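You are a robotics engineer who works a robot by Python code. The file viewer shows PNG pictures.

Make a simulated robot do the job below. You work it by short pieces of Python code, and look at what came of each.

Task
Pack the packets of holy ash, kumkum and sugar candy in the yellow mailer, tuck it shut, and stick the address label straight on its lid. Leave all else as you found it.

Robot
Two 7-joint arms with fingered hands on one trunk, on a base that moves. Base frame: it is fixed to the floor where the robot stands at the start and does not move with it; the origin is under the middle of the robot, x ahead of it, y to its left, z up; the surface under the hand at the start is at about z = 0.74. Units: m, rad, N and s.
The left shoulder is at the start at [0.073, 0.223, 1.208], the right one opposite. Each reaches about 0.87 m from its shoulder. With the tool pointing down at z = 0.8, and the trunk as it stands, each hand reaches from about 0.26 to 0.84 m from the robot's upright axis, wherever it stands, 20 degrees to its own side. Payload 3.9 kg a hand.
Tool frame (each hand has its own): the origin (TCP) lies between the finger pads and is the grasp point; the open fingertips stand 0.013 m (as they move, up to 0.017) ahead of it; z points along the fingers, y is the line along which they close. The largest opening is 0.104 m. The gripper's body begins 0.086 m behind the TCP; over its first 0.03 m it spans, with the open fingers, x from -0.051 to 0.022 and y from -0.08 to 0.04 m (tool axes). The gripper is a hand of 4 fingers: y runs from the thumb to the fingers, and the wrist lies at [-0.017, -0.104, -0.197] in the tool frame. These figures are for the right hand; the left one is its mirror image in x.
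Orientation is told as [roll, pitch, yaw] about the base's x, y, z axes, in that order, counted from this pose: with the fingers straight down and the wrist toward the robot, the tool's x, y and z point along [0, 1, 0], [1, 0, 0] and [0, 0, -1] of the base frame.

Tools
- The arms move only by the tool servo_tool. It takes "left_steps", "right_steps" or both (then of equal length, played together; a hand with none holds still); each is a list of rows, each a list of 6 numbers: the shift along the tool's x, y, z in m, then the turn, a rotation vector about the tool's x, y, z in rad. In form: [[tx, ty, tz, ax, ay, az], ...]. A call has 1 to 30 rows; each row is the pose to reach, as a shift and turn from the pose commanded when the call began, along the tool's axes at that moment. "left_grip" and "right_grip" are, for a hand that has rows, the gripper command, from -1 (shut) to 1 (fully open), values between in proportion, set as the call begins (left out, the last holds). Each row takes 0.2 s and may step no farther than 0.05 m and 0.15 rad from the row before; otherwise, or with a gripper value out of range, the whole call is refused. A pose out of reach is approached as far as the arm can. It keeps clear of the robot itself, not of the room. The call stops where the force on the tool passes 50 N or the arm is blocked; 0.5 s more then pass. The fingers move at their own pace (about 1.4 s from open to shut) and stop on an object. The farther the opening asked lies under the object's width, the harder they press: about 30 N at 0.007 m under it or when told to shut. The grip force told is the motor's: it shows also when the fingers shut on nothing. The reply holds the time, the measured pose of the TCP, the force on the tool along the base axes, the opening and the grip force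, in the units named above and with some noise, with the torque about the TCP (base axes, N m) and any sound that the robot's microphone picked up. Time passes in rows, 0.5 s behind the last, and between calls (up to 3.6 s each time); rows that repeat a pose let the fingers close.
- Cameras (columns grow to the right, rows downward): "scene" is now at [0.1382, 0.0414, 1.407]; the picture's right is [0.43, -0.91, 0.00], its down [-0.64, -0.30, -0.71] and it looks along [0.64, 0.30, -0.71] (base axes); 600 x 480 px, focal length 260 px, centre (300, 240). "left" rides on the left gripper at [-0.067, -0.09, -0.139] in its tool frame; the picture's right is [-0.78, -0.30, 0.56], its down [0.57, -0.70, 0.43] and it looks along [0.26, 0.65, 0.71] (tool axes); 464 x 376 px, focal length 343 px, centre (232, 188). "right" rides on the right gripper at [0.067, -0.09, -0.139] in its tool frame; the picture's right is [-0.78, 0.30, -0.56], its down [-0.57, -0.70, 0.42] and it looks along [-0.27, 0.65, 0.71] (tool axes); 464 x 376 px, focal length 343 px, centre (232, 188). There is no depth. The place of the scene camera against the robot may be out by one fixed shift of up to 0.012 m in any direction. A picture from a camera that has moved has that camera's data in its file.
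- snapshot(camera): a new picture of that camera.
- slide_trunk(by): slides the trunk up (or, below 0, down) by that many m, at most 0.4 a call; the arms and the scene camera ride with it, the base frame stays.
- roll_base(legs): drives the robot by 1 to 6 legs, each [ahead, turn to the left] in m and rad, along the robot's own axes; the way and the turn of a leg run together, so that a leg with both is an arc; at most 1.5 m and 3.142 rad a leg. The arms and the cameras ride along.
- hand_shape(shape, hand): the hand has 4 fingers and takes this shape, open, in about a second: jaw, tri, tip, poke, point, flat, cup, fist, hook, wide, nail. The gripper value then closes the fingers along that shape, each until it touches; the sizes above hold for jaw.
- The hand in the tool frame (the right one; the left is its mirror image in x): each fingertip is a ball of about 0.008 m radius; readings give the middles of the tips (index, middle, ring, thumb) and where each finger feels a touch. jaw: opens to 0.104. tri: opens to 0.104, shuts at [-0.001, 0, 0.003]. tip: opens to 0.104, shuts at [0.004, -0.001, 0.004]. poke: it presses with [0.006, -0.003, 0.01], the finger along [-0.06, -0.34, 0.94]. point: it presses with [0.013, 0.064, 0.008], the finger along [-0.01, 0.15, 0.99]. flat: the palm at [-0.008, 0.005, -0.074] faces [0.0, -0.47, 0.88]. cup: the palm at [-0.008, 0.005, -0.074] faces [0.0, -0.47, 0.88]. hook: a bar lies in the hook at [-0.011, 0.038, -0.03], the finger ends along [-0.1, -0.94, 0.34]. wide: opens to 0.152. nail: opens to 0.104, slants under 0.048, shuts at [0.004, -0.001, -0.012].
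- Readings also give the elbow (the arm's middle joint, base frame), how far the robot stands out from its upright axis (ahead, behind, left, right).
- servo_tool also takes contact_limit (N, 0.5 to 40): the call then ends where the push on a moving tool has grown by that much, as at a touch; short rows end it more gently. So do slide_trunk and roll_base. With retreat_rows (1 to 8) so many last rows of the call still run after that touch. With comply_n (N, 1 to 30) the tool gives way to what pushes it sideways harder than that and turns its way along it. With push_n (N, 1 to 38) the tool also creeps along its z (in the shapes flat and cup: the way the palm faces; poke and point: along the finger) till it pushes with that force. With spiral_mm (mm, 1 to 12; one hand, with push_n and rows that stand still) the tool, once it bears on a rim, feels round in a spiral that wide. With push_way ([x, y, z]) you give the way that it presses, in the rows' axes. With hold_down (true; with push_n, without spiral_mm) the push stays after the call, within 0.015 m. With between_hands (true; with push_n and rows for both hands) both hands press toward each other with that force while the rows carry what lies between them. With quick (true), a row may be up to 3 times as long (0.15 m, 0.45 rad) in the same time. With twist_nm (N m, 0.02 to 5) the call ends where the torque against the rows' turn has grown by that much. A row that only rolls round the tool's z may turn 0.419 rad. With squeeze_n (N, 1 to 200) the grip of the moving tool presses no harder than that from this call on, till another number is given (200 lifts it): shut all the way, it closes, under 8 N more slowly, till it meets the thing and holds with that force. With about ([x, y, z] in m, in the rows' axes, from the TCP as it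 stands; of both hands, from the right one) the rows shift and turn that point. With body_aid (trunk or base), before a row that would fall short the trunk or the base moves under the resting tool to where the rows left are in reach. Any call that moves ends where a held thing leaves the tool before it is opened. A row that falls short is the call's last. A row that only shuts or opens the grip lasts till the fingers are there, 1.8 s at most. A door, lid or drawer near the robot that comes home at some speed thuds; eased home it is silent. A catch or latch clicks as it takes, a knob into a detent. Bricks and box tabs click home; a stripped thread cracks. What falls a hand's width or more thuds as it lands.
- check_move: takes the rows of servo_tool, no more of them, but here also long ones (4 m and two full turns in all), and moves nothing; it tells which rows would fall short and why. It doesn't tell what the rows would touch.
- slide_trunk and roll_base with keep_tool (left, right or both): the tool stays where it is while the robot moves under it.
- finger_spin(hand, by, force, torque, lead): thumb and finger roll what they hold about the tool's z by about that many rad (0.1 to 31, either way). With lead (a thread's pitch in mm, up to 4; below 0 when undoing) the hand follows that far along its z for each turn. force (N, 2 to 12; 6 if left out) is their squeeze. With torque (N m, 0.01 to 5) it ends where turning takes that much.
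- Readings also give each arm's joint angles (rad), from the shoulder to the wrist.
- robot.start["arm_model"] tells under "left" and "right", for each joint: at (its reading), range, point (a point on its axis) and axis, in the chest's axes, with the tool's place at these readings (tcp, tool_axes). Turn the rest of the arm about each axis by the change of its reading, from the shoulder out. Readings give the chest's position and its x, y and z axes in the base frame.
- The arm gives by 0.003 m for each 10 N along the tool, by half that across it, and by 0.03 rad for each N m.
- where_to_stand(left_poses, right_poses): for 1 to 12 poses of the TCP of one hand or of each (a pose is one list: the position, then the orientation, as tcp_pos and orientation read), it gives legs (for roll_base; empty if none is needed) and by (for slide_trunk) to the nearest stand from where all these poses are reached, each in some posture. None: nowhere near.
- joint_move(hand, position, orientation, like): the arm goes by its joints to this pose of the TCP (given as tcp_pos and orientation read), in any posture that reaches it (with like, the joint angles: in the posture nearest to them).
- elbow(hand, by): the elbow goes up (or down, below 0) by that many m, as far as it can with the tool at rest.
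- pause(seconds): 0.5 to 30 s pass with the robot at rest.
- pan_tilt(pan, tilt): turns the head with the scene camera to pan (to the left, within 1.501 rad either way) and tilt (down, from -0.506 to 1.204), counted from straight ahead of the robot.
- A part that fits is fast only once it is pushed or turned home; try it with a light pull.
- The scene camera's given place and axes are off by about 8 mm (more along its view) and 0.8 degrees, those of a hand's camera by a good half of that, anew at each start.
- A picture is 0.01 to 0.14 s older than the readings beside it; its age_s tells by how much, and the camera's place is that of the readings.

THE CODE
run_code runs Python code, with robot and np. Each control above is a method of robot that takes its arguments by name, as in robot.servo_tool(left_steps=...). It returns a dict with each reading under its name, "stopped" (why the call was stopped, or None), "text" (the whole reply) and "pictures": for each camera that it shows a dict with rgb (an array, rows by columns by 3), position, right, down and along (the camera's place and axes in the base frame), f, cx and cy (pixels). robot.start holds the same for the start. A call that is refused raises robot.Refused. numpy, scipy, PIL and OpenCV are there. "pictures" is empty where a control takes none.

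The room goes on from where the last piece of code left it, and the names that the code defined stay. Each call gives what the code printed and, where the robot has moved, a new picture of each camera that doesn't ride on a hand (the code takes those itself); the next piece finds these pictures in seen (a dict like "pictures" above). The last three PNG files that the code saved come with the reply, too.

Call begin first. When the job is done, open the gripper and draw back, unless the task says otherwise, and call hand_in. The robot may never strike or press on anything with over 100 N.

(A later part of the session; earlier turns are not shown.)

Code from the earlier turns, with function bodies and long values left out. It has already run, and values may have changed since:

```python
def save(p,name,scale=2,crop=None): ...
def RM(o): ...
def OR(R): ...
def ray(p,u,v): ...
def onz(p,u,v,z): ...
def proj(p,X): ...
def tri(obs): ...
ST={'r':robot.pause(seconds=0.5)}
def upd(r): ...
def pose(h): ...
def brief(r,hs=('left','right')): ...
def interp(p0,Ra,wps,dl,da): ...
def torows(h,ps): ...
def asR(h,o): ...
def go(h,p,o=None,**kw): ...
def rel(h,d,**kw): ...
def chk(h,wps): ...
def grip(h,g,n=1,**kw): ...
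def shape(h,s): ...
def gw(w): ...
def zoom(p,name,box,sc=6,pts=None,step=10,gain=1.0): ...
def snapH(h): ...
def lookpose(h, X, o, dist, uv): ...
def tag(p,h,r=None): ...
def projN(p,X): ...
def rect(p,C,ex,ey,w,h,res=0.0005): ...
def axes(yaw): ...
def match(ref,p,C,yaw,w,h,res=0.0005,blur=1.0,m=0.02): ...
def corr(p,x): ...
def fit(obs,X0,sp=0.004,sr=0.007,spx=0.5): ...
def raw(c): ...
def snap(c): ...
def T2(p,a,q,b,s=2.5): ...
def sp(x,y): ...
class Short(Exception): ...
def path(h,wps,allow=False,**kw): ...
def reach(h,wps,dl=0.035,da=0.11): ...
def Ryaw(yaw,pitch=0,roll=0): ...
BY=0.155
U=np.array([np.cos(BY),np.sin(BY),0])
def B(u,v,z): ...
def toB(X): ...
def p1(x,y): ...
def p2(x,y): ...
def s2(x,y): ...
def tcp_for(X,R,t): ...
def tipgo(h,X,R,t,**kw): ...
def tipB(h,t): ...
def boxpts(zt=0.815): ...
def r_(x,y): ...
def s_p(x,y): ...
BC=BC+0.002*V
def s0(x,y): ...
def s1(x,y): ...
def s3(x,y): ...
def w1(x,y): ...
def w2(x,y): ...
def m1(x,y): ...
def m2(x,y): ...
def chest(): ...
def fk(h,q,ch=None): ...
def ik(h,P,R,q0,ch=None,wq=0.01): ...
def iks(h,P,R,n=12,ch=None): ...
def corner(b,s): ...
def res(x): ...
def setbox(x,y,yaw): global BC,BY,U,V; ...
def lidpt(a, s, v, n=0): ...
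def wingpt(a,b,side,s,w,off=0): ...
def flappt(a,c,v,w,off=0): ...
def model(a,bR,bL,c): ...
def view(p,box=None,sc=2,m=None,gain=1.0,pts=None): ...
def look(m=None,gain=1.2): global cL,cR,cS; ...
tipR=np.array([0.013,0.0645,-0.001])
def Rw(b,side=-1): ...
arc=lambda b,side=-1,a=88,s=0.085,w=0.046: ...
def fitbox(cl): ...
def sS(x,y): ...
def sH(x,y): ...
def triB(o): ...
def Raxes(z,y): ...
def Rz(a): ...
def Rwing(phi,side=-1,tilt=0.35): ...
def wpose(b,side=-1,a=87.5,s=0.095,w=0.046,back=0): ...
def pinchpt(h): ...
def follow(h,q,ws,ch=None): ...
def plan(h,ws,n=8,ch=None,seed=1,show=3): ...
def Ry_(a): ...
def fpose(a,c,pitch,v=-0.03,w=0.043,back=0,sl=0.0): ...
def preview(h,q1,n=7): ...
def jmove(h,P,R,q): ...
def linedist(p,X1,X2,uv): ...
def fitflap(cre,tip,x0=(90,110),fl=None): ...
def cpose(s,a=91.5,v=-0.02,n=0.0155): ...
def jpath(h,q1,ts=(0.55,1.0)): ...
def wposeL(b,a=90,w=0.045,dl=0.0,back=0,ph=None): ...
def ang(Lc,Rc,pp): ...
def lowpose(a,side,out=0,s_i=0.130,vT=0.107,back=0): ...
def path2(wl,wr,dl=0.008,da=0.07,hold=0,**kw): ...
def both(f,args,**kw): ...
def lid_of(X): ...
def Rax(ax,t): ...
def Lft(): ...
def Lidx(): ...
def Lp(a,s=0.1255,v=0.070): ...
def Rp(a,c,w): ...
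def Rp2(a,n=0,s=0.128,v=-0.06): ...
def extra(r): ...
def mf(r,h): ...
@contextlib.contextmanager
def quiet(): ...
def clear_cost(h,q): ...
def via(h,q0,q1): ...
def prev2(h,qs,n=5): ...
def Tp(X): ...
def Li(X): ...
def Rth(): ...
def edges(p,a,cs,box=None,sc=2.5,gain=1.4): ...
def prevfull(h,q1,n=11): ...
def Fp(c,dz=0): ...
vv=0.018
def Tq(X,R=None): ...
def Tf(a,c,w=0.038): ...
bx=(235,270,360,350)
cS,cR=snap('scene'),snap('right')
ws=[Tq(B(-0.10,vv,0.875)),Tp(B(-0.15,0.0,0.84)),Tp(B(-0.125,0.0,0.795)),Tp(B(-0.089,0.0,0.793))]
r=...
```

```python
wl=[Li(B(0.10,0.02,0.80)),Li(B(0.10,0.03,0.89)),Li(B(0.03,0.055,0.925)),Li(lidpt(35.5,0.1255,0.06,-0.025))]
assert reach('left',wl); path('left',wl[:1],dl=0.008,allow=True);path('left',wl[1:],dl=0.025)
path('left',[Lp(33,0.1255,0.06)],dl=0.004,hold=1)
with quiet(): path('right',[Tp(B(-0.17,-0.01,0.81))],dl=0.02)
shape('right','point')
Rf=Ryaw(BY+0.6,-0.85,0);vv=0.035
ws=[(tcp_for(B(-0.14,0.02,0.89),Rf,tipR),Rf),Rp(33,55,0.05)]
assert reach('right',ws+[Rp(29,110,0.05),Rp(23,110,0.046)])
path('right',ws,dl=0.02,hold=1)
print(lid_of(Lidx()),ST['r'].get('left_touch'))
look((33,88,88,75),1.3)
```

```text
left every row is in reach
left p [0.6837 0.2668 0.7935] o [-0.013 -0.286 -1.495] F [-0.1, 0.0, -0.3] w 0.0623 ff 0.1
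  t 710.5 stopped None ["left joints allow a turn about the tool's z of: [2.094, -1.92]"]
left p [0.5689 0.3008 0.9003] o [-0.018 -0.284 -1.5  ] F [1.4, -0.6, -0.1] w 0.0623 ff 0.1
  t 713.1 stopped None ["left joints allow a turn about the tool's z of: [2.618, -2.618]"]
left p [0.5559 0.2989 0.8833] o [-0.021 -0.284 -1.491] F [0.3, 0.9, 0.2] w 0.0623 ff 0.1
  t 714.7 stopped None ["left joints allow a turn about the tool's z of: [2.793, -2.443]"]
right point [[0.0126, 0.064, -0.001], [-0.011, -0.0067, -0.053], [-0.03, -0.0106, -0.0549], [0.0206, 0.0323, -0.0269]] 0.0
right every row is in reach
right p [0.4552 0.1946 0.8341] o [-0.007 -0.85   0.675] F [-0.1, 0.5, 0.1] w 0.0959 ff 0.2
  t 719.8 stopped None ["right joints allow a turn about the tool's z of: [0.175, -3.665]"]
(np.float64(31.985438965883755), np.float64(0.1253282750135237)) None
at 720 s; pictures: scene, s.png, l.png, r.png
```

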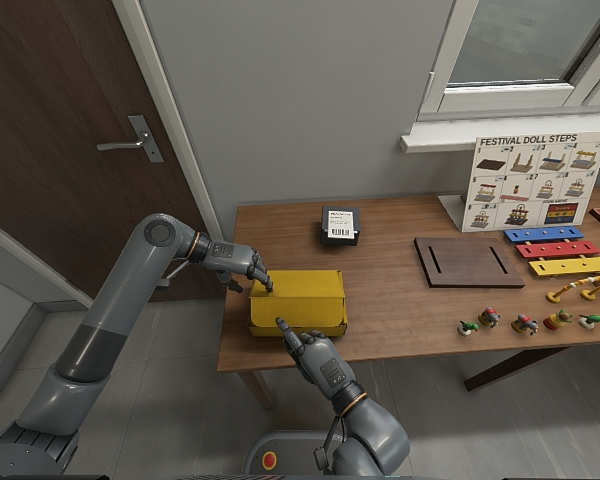

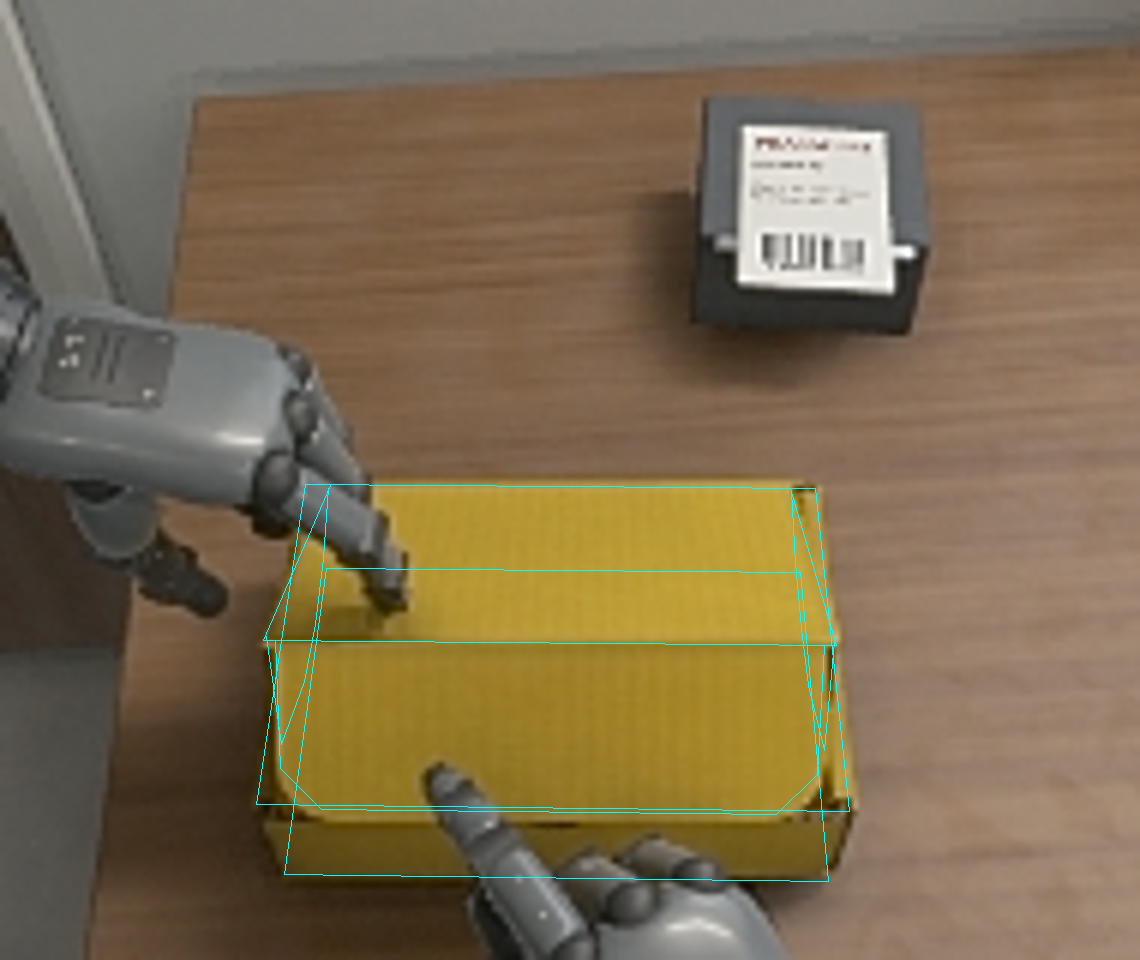

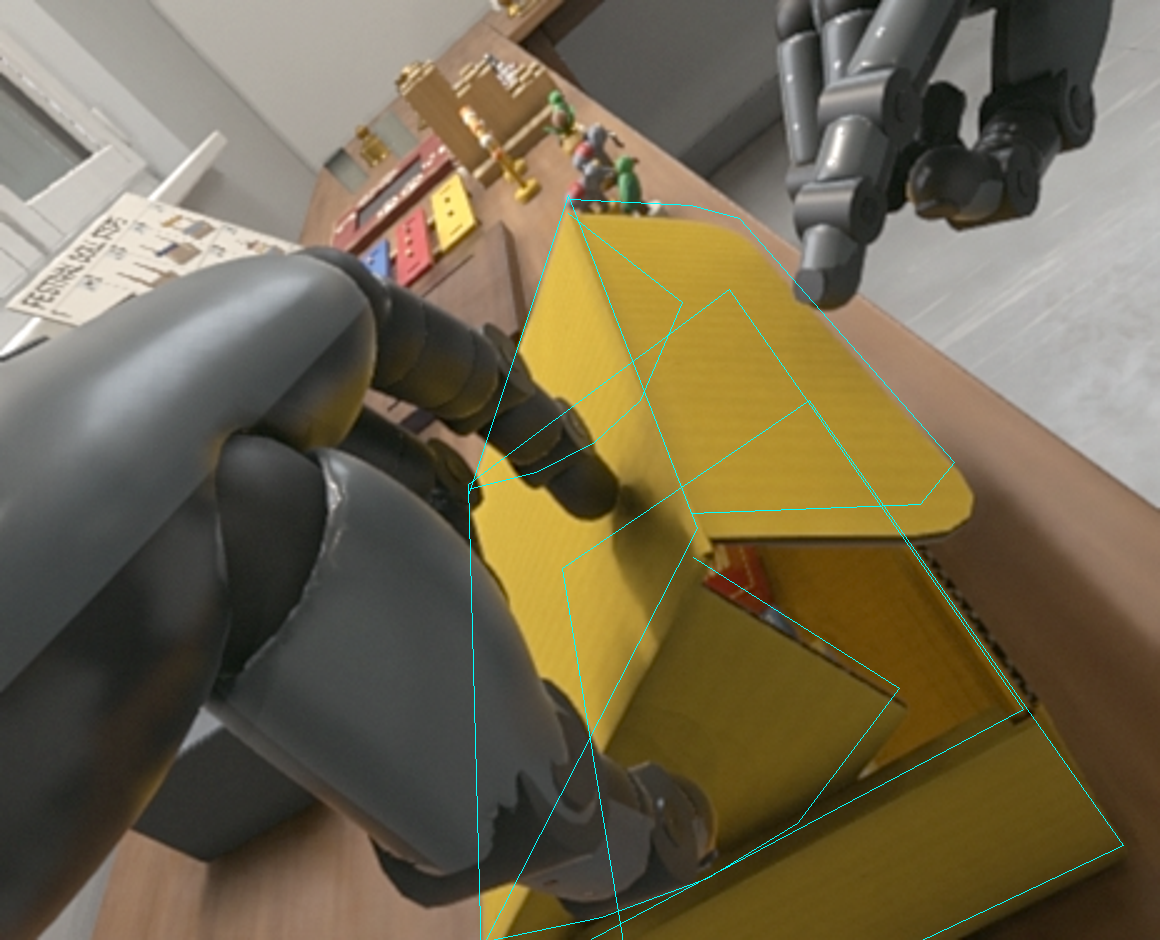

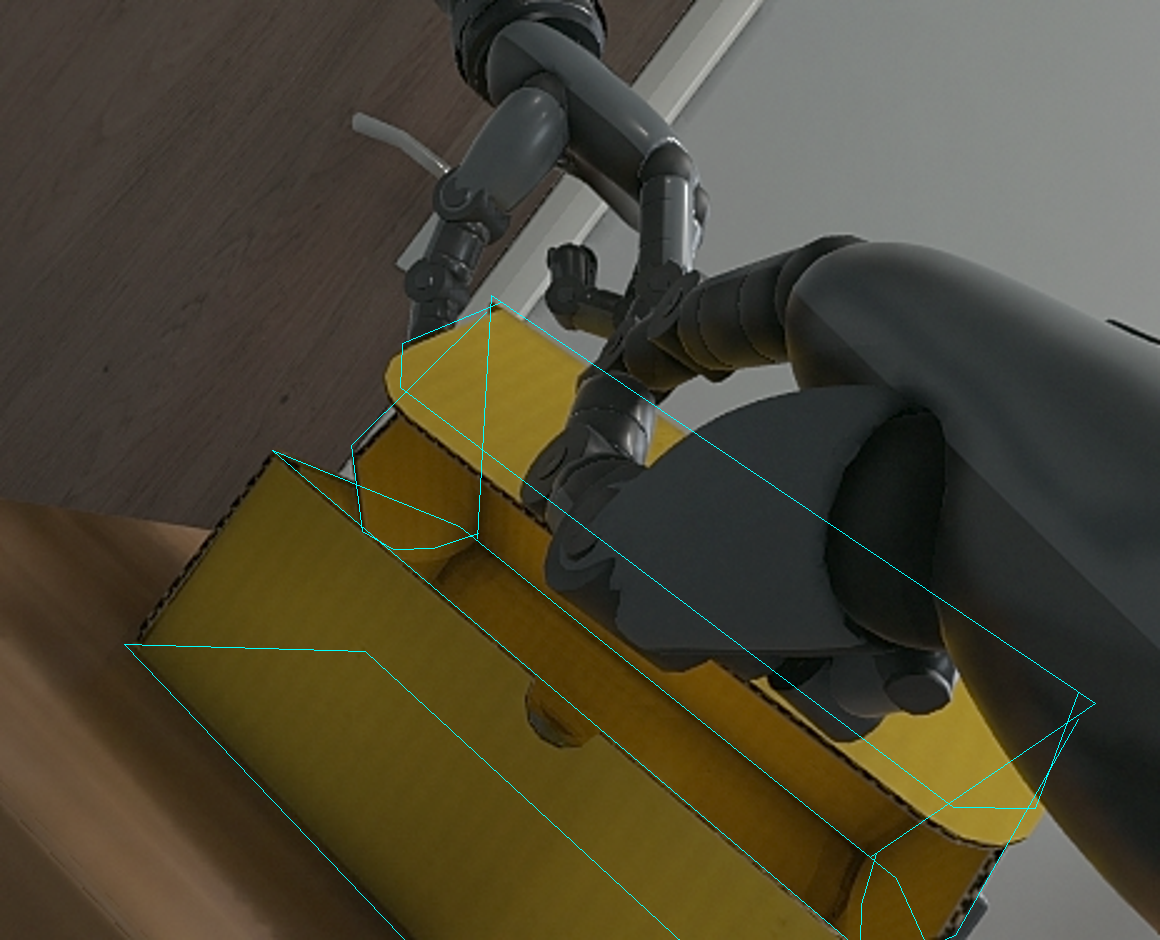

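```python
path('right',[Rp(32,70,0.05),Rp(32.3,80,0.05),Rp(32.5,94,0.05)],dl=0.003,hold=3)
print(mf(ST['r'],'right'),mf(ST['r'],'left'),tipB('right',tipR))
look((32,88,88,92),1.3)
```

```text
right p [0.4703 0.1976 0.8041] o [-0.007 -0.851  0.68 ] F [0.1, 0.4, -0.1] w 0.0 ff 0.0
  t 723.5 stopped None ["right joints allow a turn about the tool's z of: [0.175, -3.142]"]
[-0.76, -0.26, 0.15] [0.08, 0.33, -0.09] [-0.0814  0.0357  0.8532]
at 724 s; pictures: scene, s.png, l.png, r.png
```

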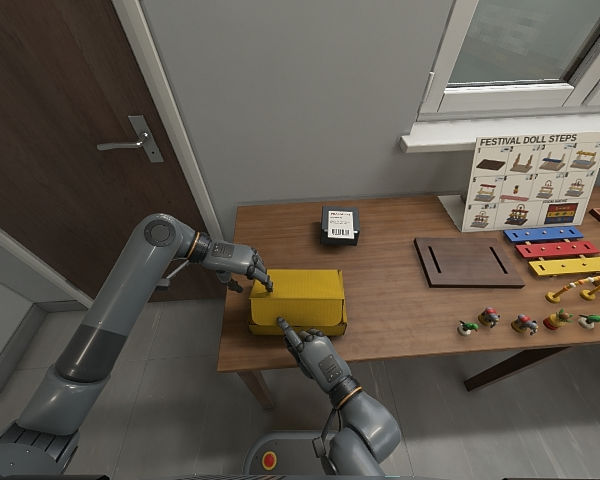

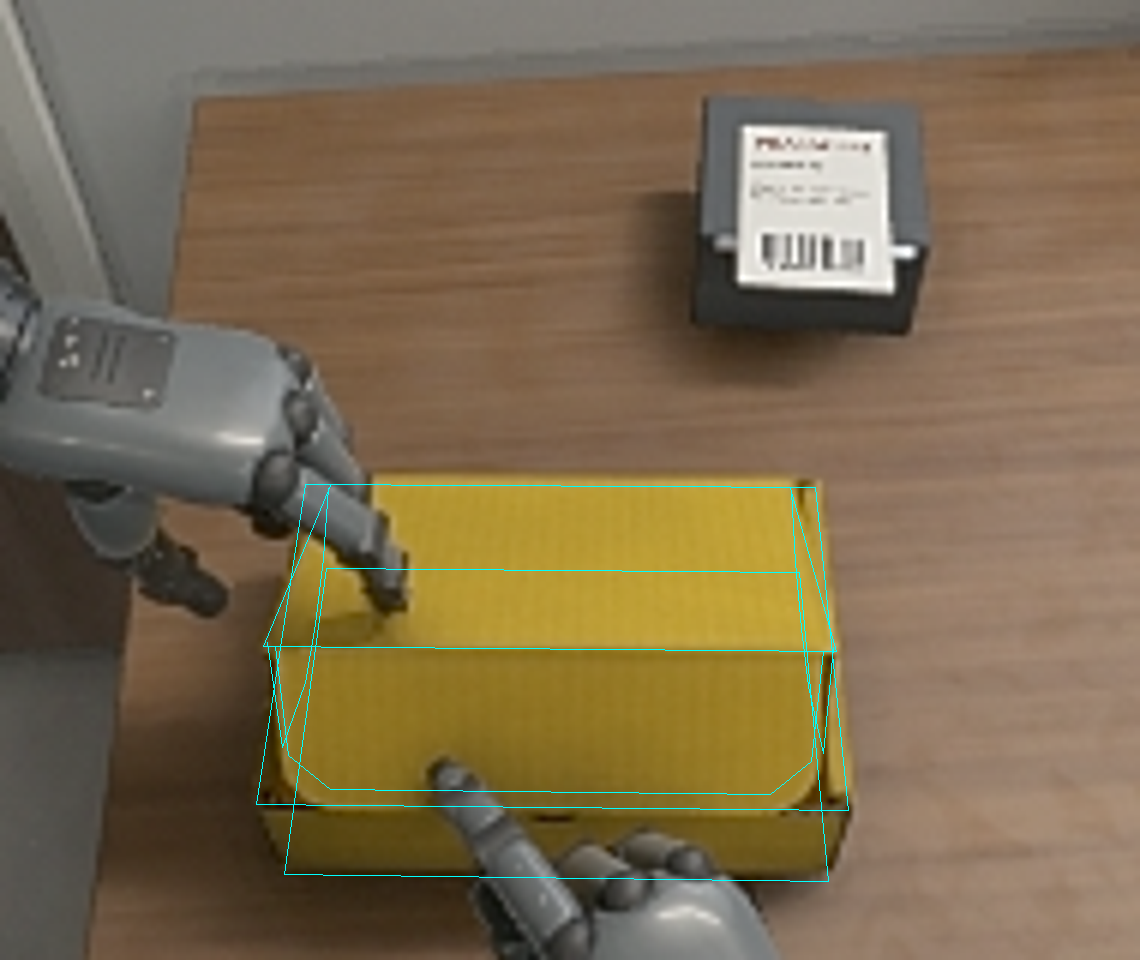

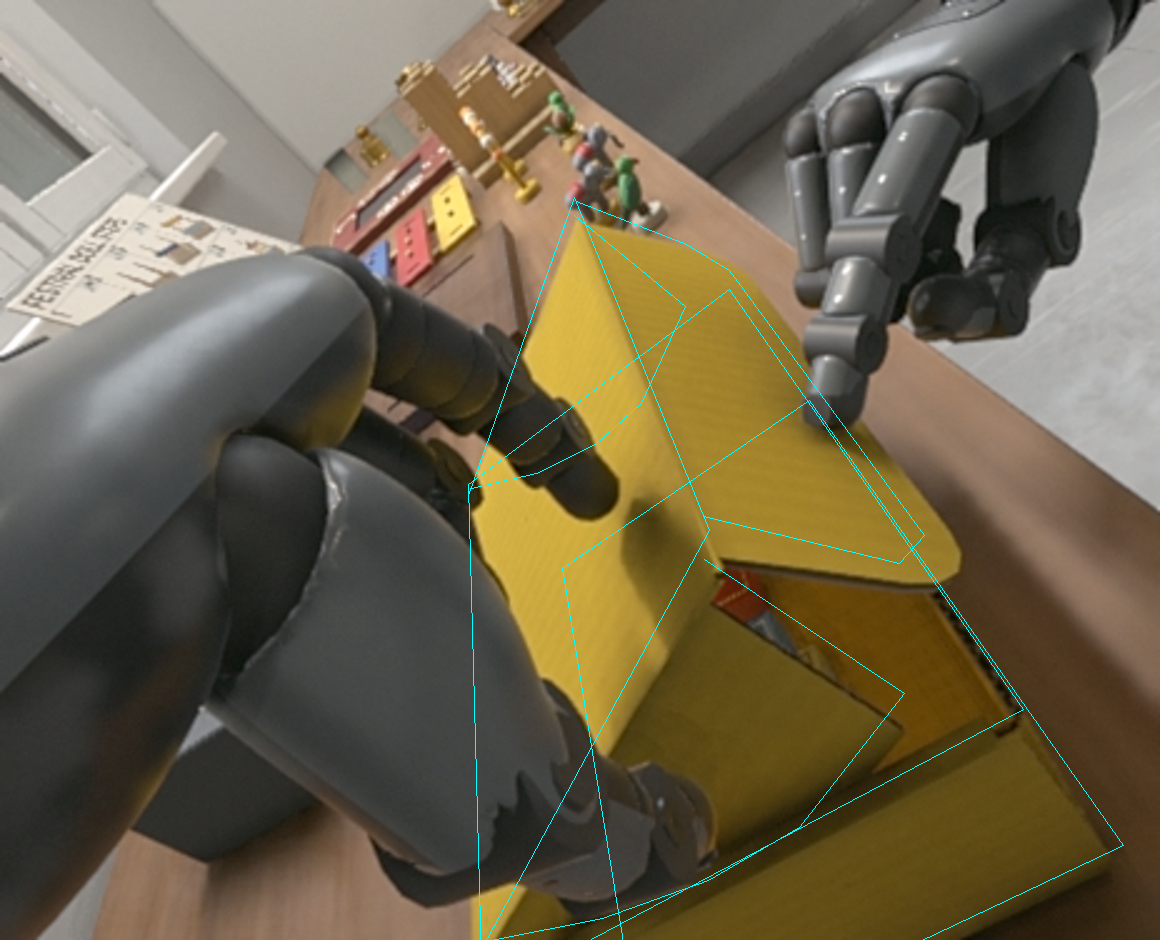

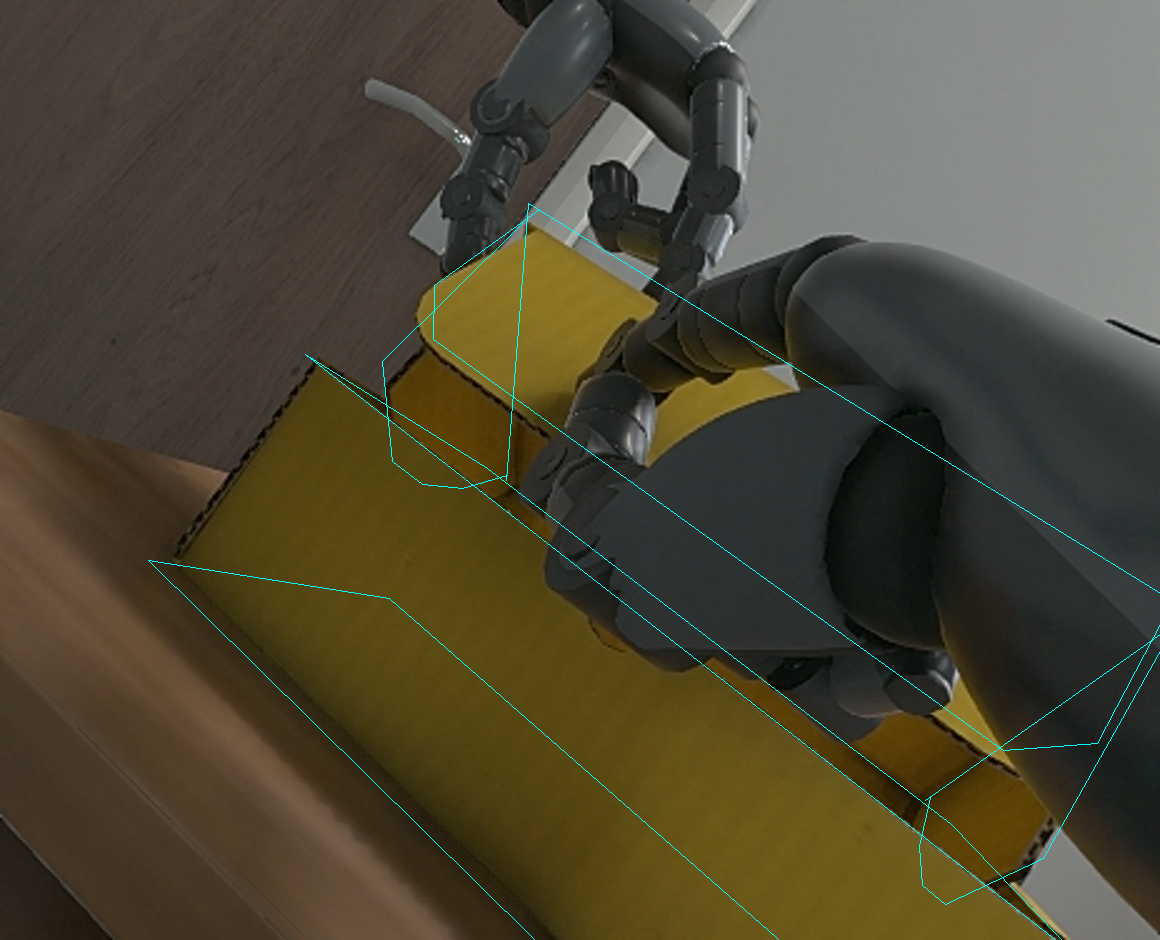

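```python
with quiet(): path('right',[Rp(33,55,0.04)],dl=0.006)
setbox(*(BC+0.003*U)[:2],0.072)
wl=[Li(B(0.02,0.05,0.915)),Li(B(0.105,0.03,0.89)),Li(B(0.10,0.03,0.795))]
assert reach('left',wl); path('left',wl,dl=0.025)
for u in np.arange(0.0905,0.078,-0.001):
    with quiet(): r=path('left',[Li(B(u,0.03,0.795))],dl=0.003,hold=1)
    if r.get('left_touch'): break
print(u,toB(Lidx()),r.get('left_touch'),mf(r,'left'))
look((34,88,88,77),1.3)
```

```text
left every row is in reach
left p [0.6854 0.2772 0.7882] o [-0.022 -0.296 -1.492] F [-0.5, -0.4, -0.2] w 0.0623 ff 0.1
  t 727.8 stopped None ["left joints allow a turn about the tool's z of: [1.047, -1.92]"]
0.0865 [0.0858 0.0291 0.7944] [[-0.0195, 0.0417, -0.012], None, None, None] [0.3, -0.1, -0.3]
at 731 s; pictures: scene, s.png, l.png, r.png
```

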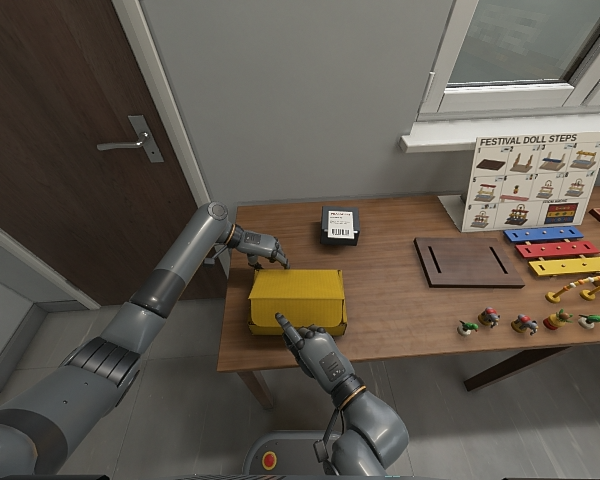

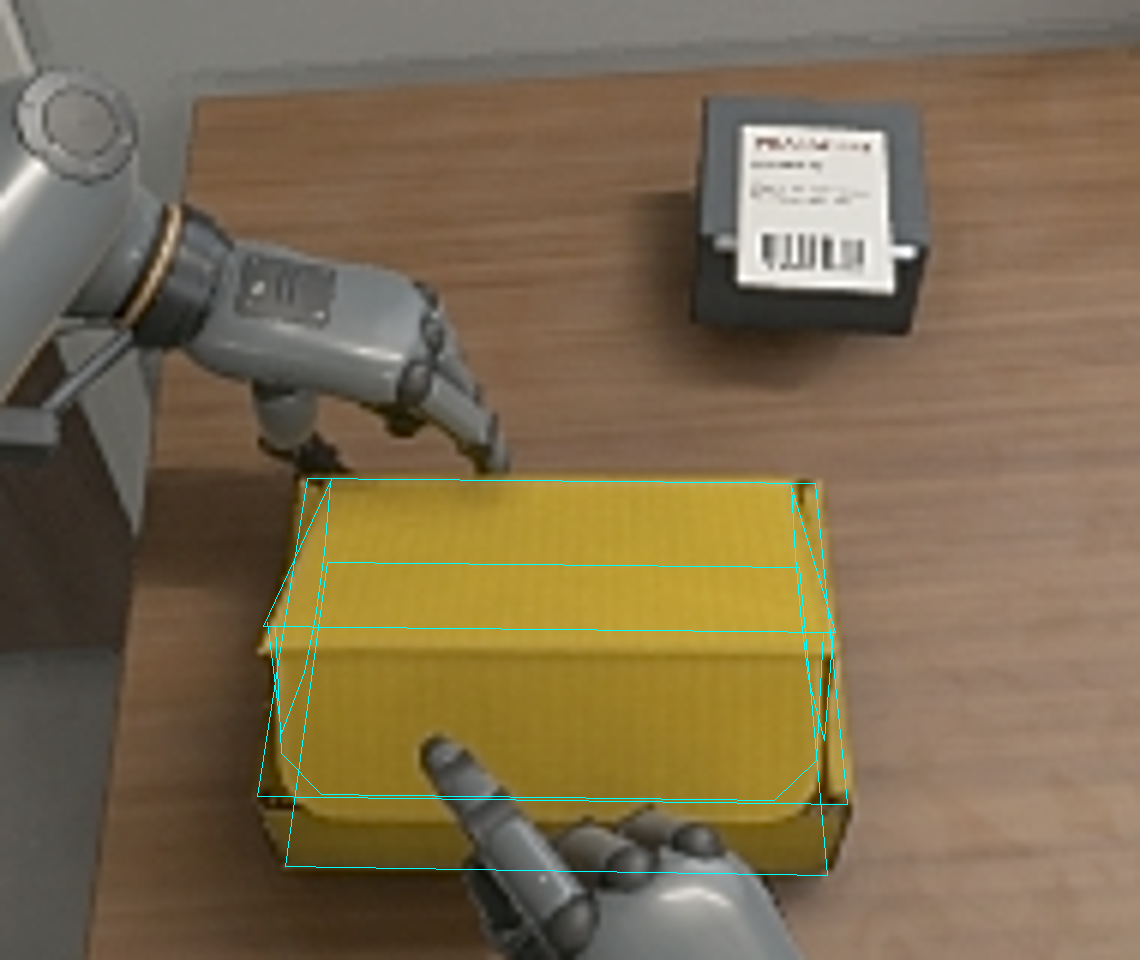

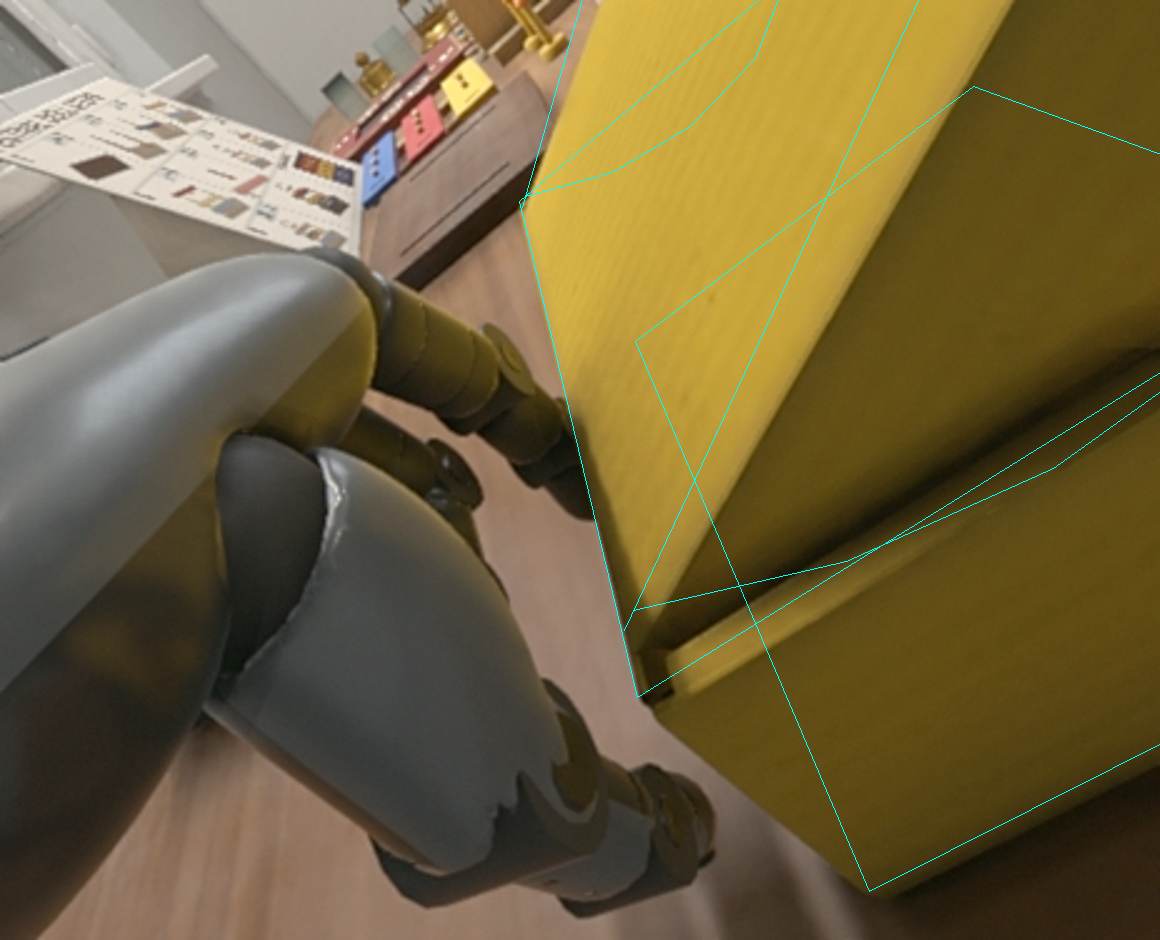

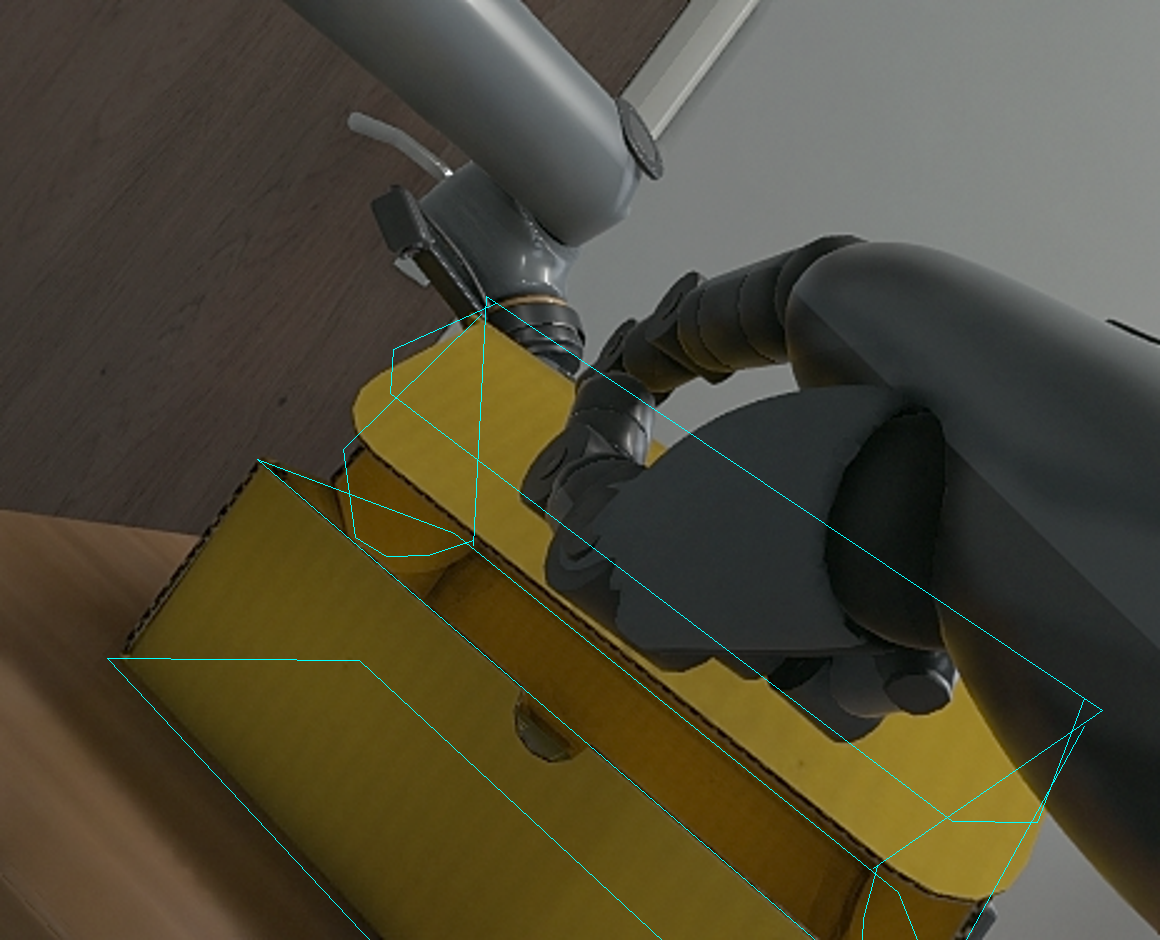

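```python
vv=0.03
def Rq(a,c,w,du=0): return (tcp_for(flappt(a,c,vv,w,0.0095)+du*U,Rf,tipR),Rf)
with quiet(): path('right',[Rq(30.5,66,0.034)],dl=0.006)
ws=[Rq(30.5,78,0.034),Rq(31.3,90,0.034,0.0005),Rq(31.5,100,0.034,0.001),Rq(31,109,0.034,0.0015)]
ws2=[Rq(27,109,0.034,0.0015),Rq(23,108,0.034,0.0015),Rq(18.5,105,0.034,0.0015)]
assert reach('right',ws+ws2)
r=path('right',ws,dl=0.003,contact_limit=6)
cS1=snap('scene')
if not r['stopped']: r=path('right',ws2,dl=0.004,contact_limit=5)
print(tipB('right',tipR))
look((20,88,88,104),1.3)
edges(cS1,30,(95,100,105,110,115),bx,9).save('l.png')
```

```text
right every row is in reach
right p [0.4884 0.1926 0.8087] o [-0.005 -0.862  0.687] F [-3.1, 0.6, 1.2] w 0.0 ff 0.1
  t 734.4 stopped None ["right joints allow a turn about the tool's z of: [0.175, -3.142]", 'left_touch: [[-0.0178, 0.0419, -0.012], -, -, -]', 'right_touch: [[0.009, 0.0707, 0.0051], -, -, -]']
right p [0.483  0.1939 0.7788] o [ 0.003 -0.848  0.67 ] F [-3.4, 0.1, 1.1] w 0.096 ff 0.1
  t 736.6 stopped None ["right joints allow a turn about the tool's z of: [0.175, -3.142]", 'left_touch: [[-0.0189, 0.0424, -0.0117], -, -, -]', 'right_touch: [[0.0098, 0.0697, 0.0065], -, -, -]']
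[-0.0717  0.0306  0.8279]
at 737 s; pictures: scene, s.png, r.png, l.png
```

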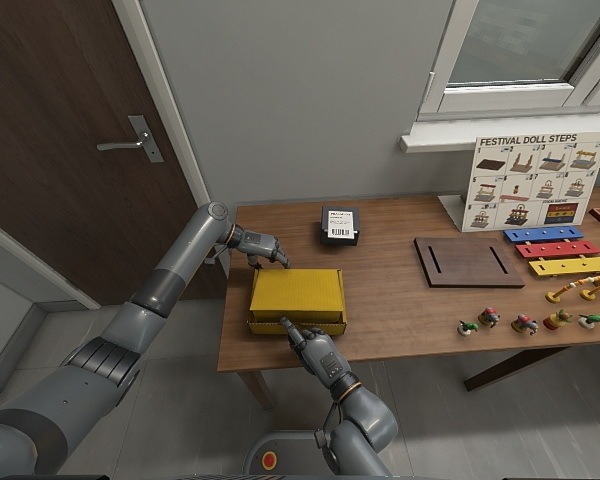

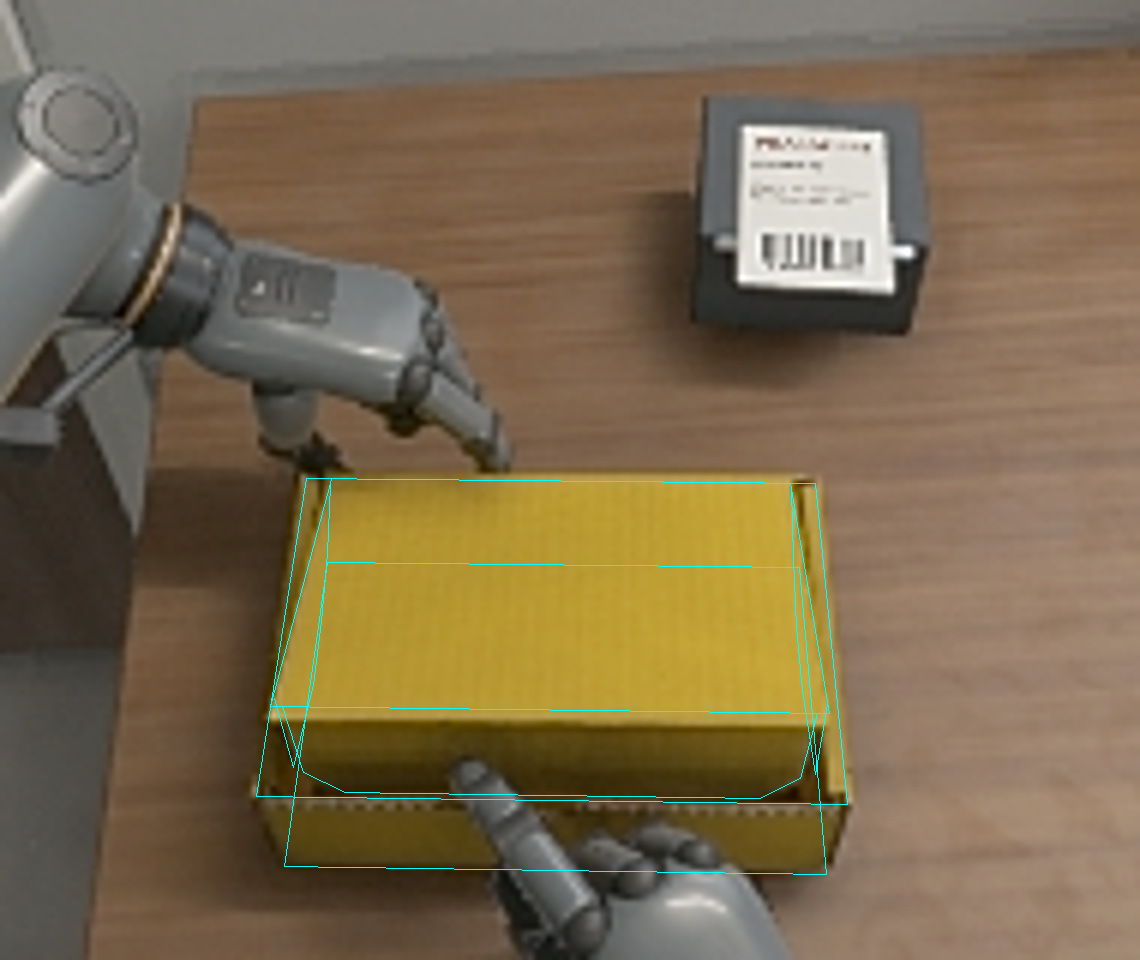

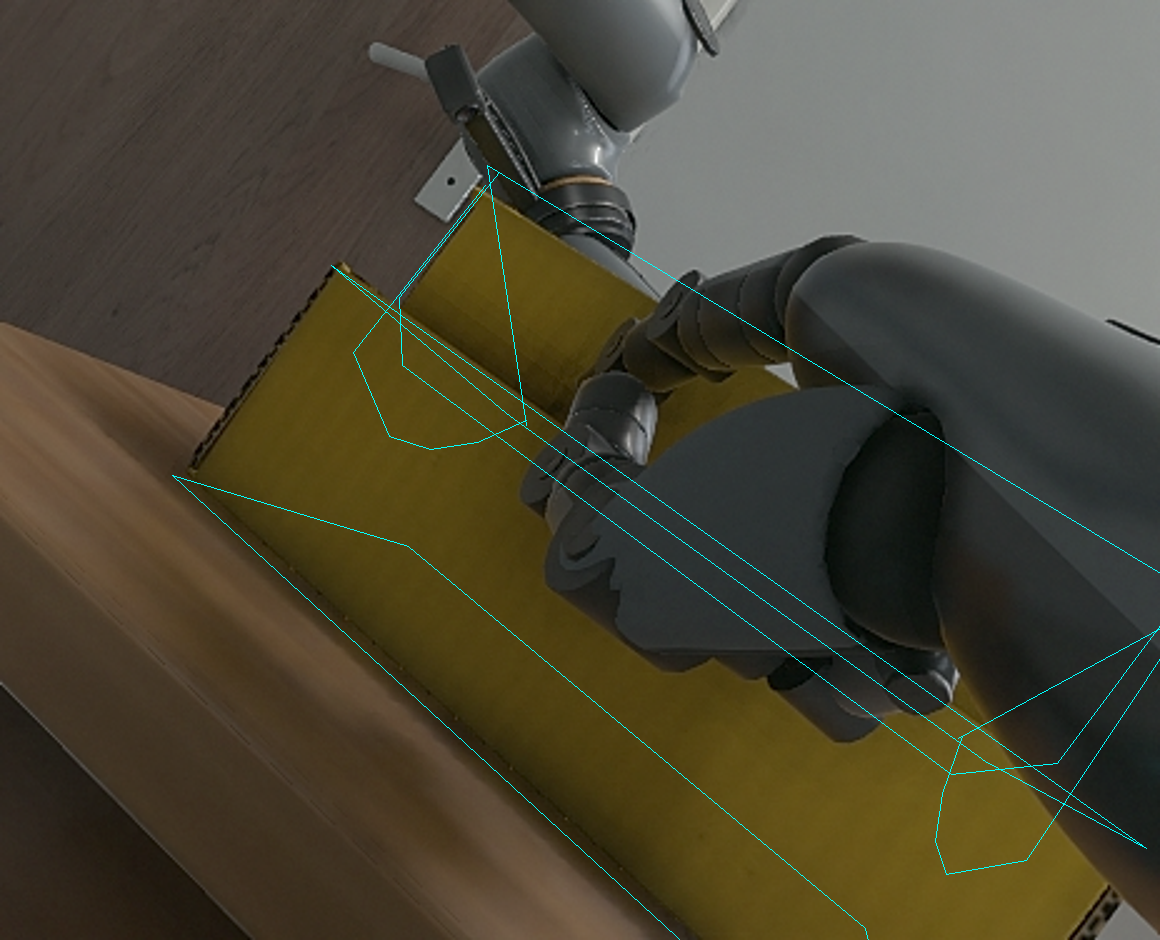

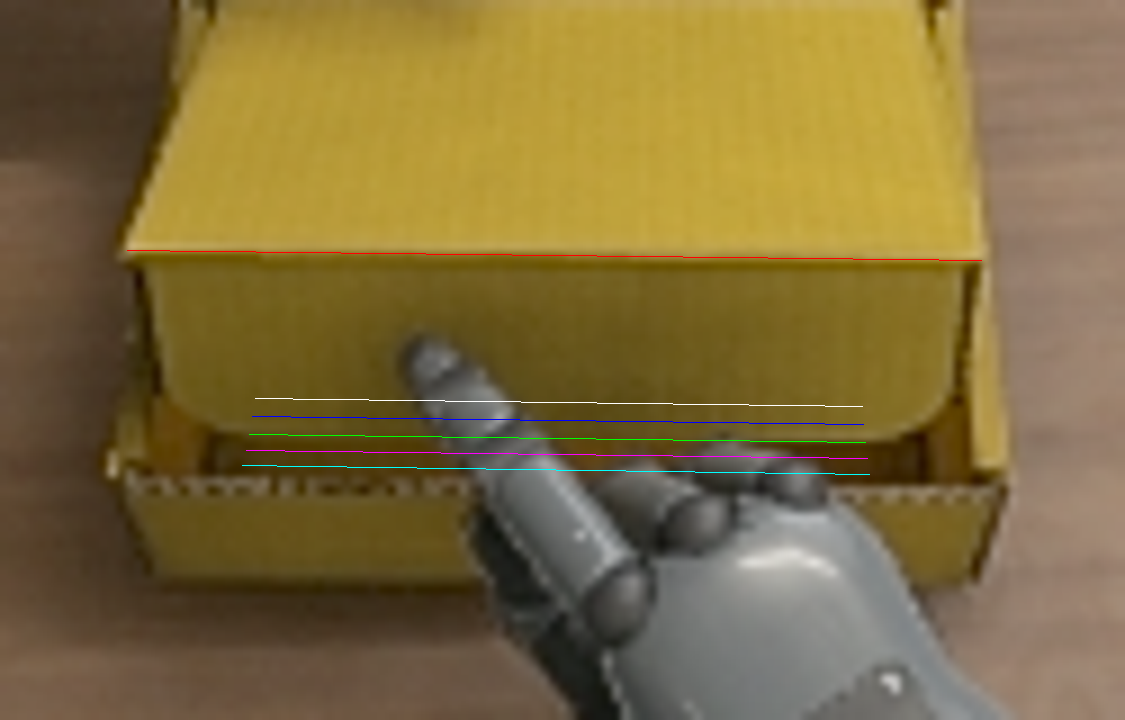

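```python
Rg=Ryaw(BY+0.75,-0.6,0)
def Rl(a,n=0,s=0.128,v=0.0,R=None):
    R=Rg if R is None else R; return (tcp_for(lidpt(a,s,v,-0.0105-n),R,tipR),R)
ws=[(tcp_for(B(-0.088,0.025,0.835),Rf,tipR),Rf),(tcp_for(B(-0.088,0.01,0.885),Rg,tipR),Rg),Rl(20,0.012)]
ws2=[Rl(a) for a in (15,10,5,1,-1.5)]
assert reach('right',ws+ws2)
path('right',ws,dl=0.02)
r=path('right',ws2,dl=0.005,hold=3,contact_limit=6)
print(tipB('right',tipR),mf(r,'right'),extra(r))
look((-1,88,88,92),1.3)
```

```text
right every row is in reach
right p [0.517  0.1543 0.841 ] o [ 0.    -0.591  0.819] F [-0.3, 0.2, -0.3] w 0.096 ff 0.1
  t 738.8 stopped None ["right joints allow a turn about the tool's z of: [0.524, -3.316]"]
right p [0.5023 0.1544 0.7867] o [-0.006 -0.606  0.819] F [-1.5, -0.4, 1.3] w 0.096 ff 0.0
  t 742.6 stopped stopped in row 16 (right hand): the force on the tool changed by as much as was asked; the commanded pose now lies on the row's line, as far along as the tool got ["right joints allow a turn about the tool's z of: [0.524, -3.316]", "stopped in row 16 (right hand): the force on the tool changed by as much as was asked; the commanded pose now lies on the row's line, as far along as the tool got", 'right_touch: [-, -, [-0.0326, -0.0071, -0.0364], -]']
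[-0.0529  0.0007  0.8242] [-1.5, -0.4, 1.3] ["stopped in row 16 (right hand): the force on the tool changed by as much as was asked; the commanded pose now lies on the row's line, as far along as the tool got"]
at 743 s; pictures: scene, s.png, l.png, r.png
```

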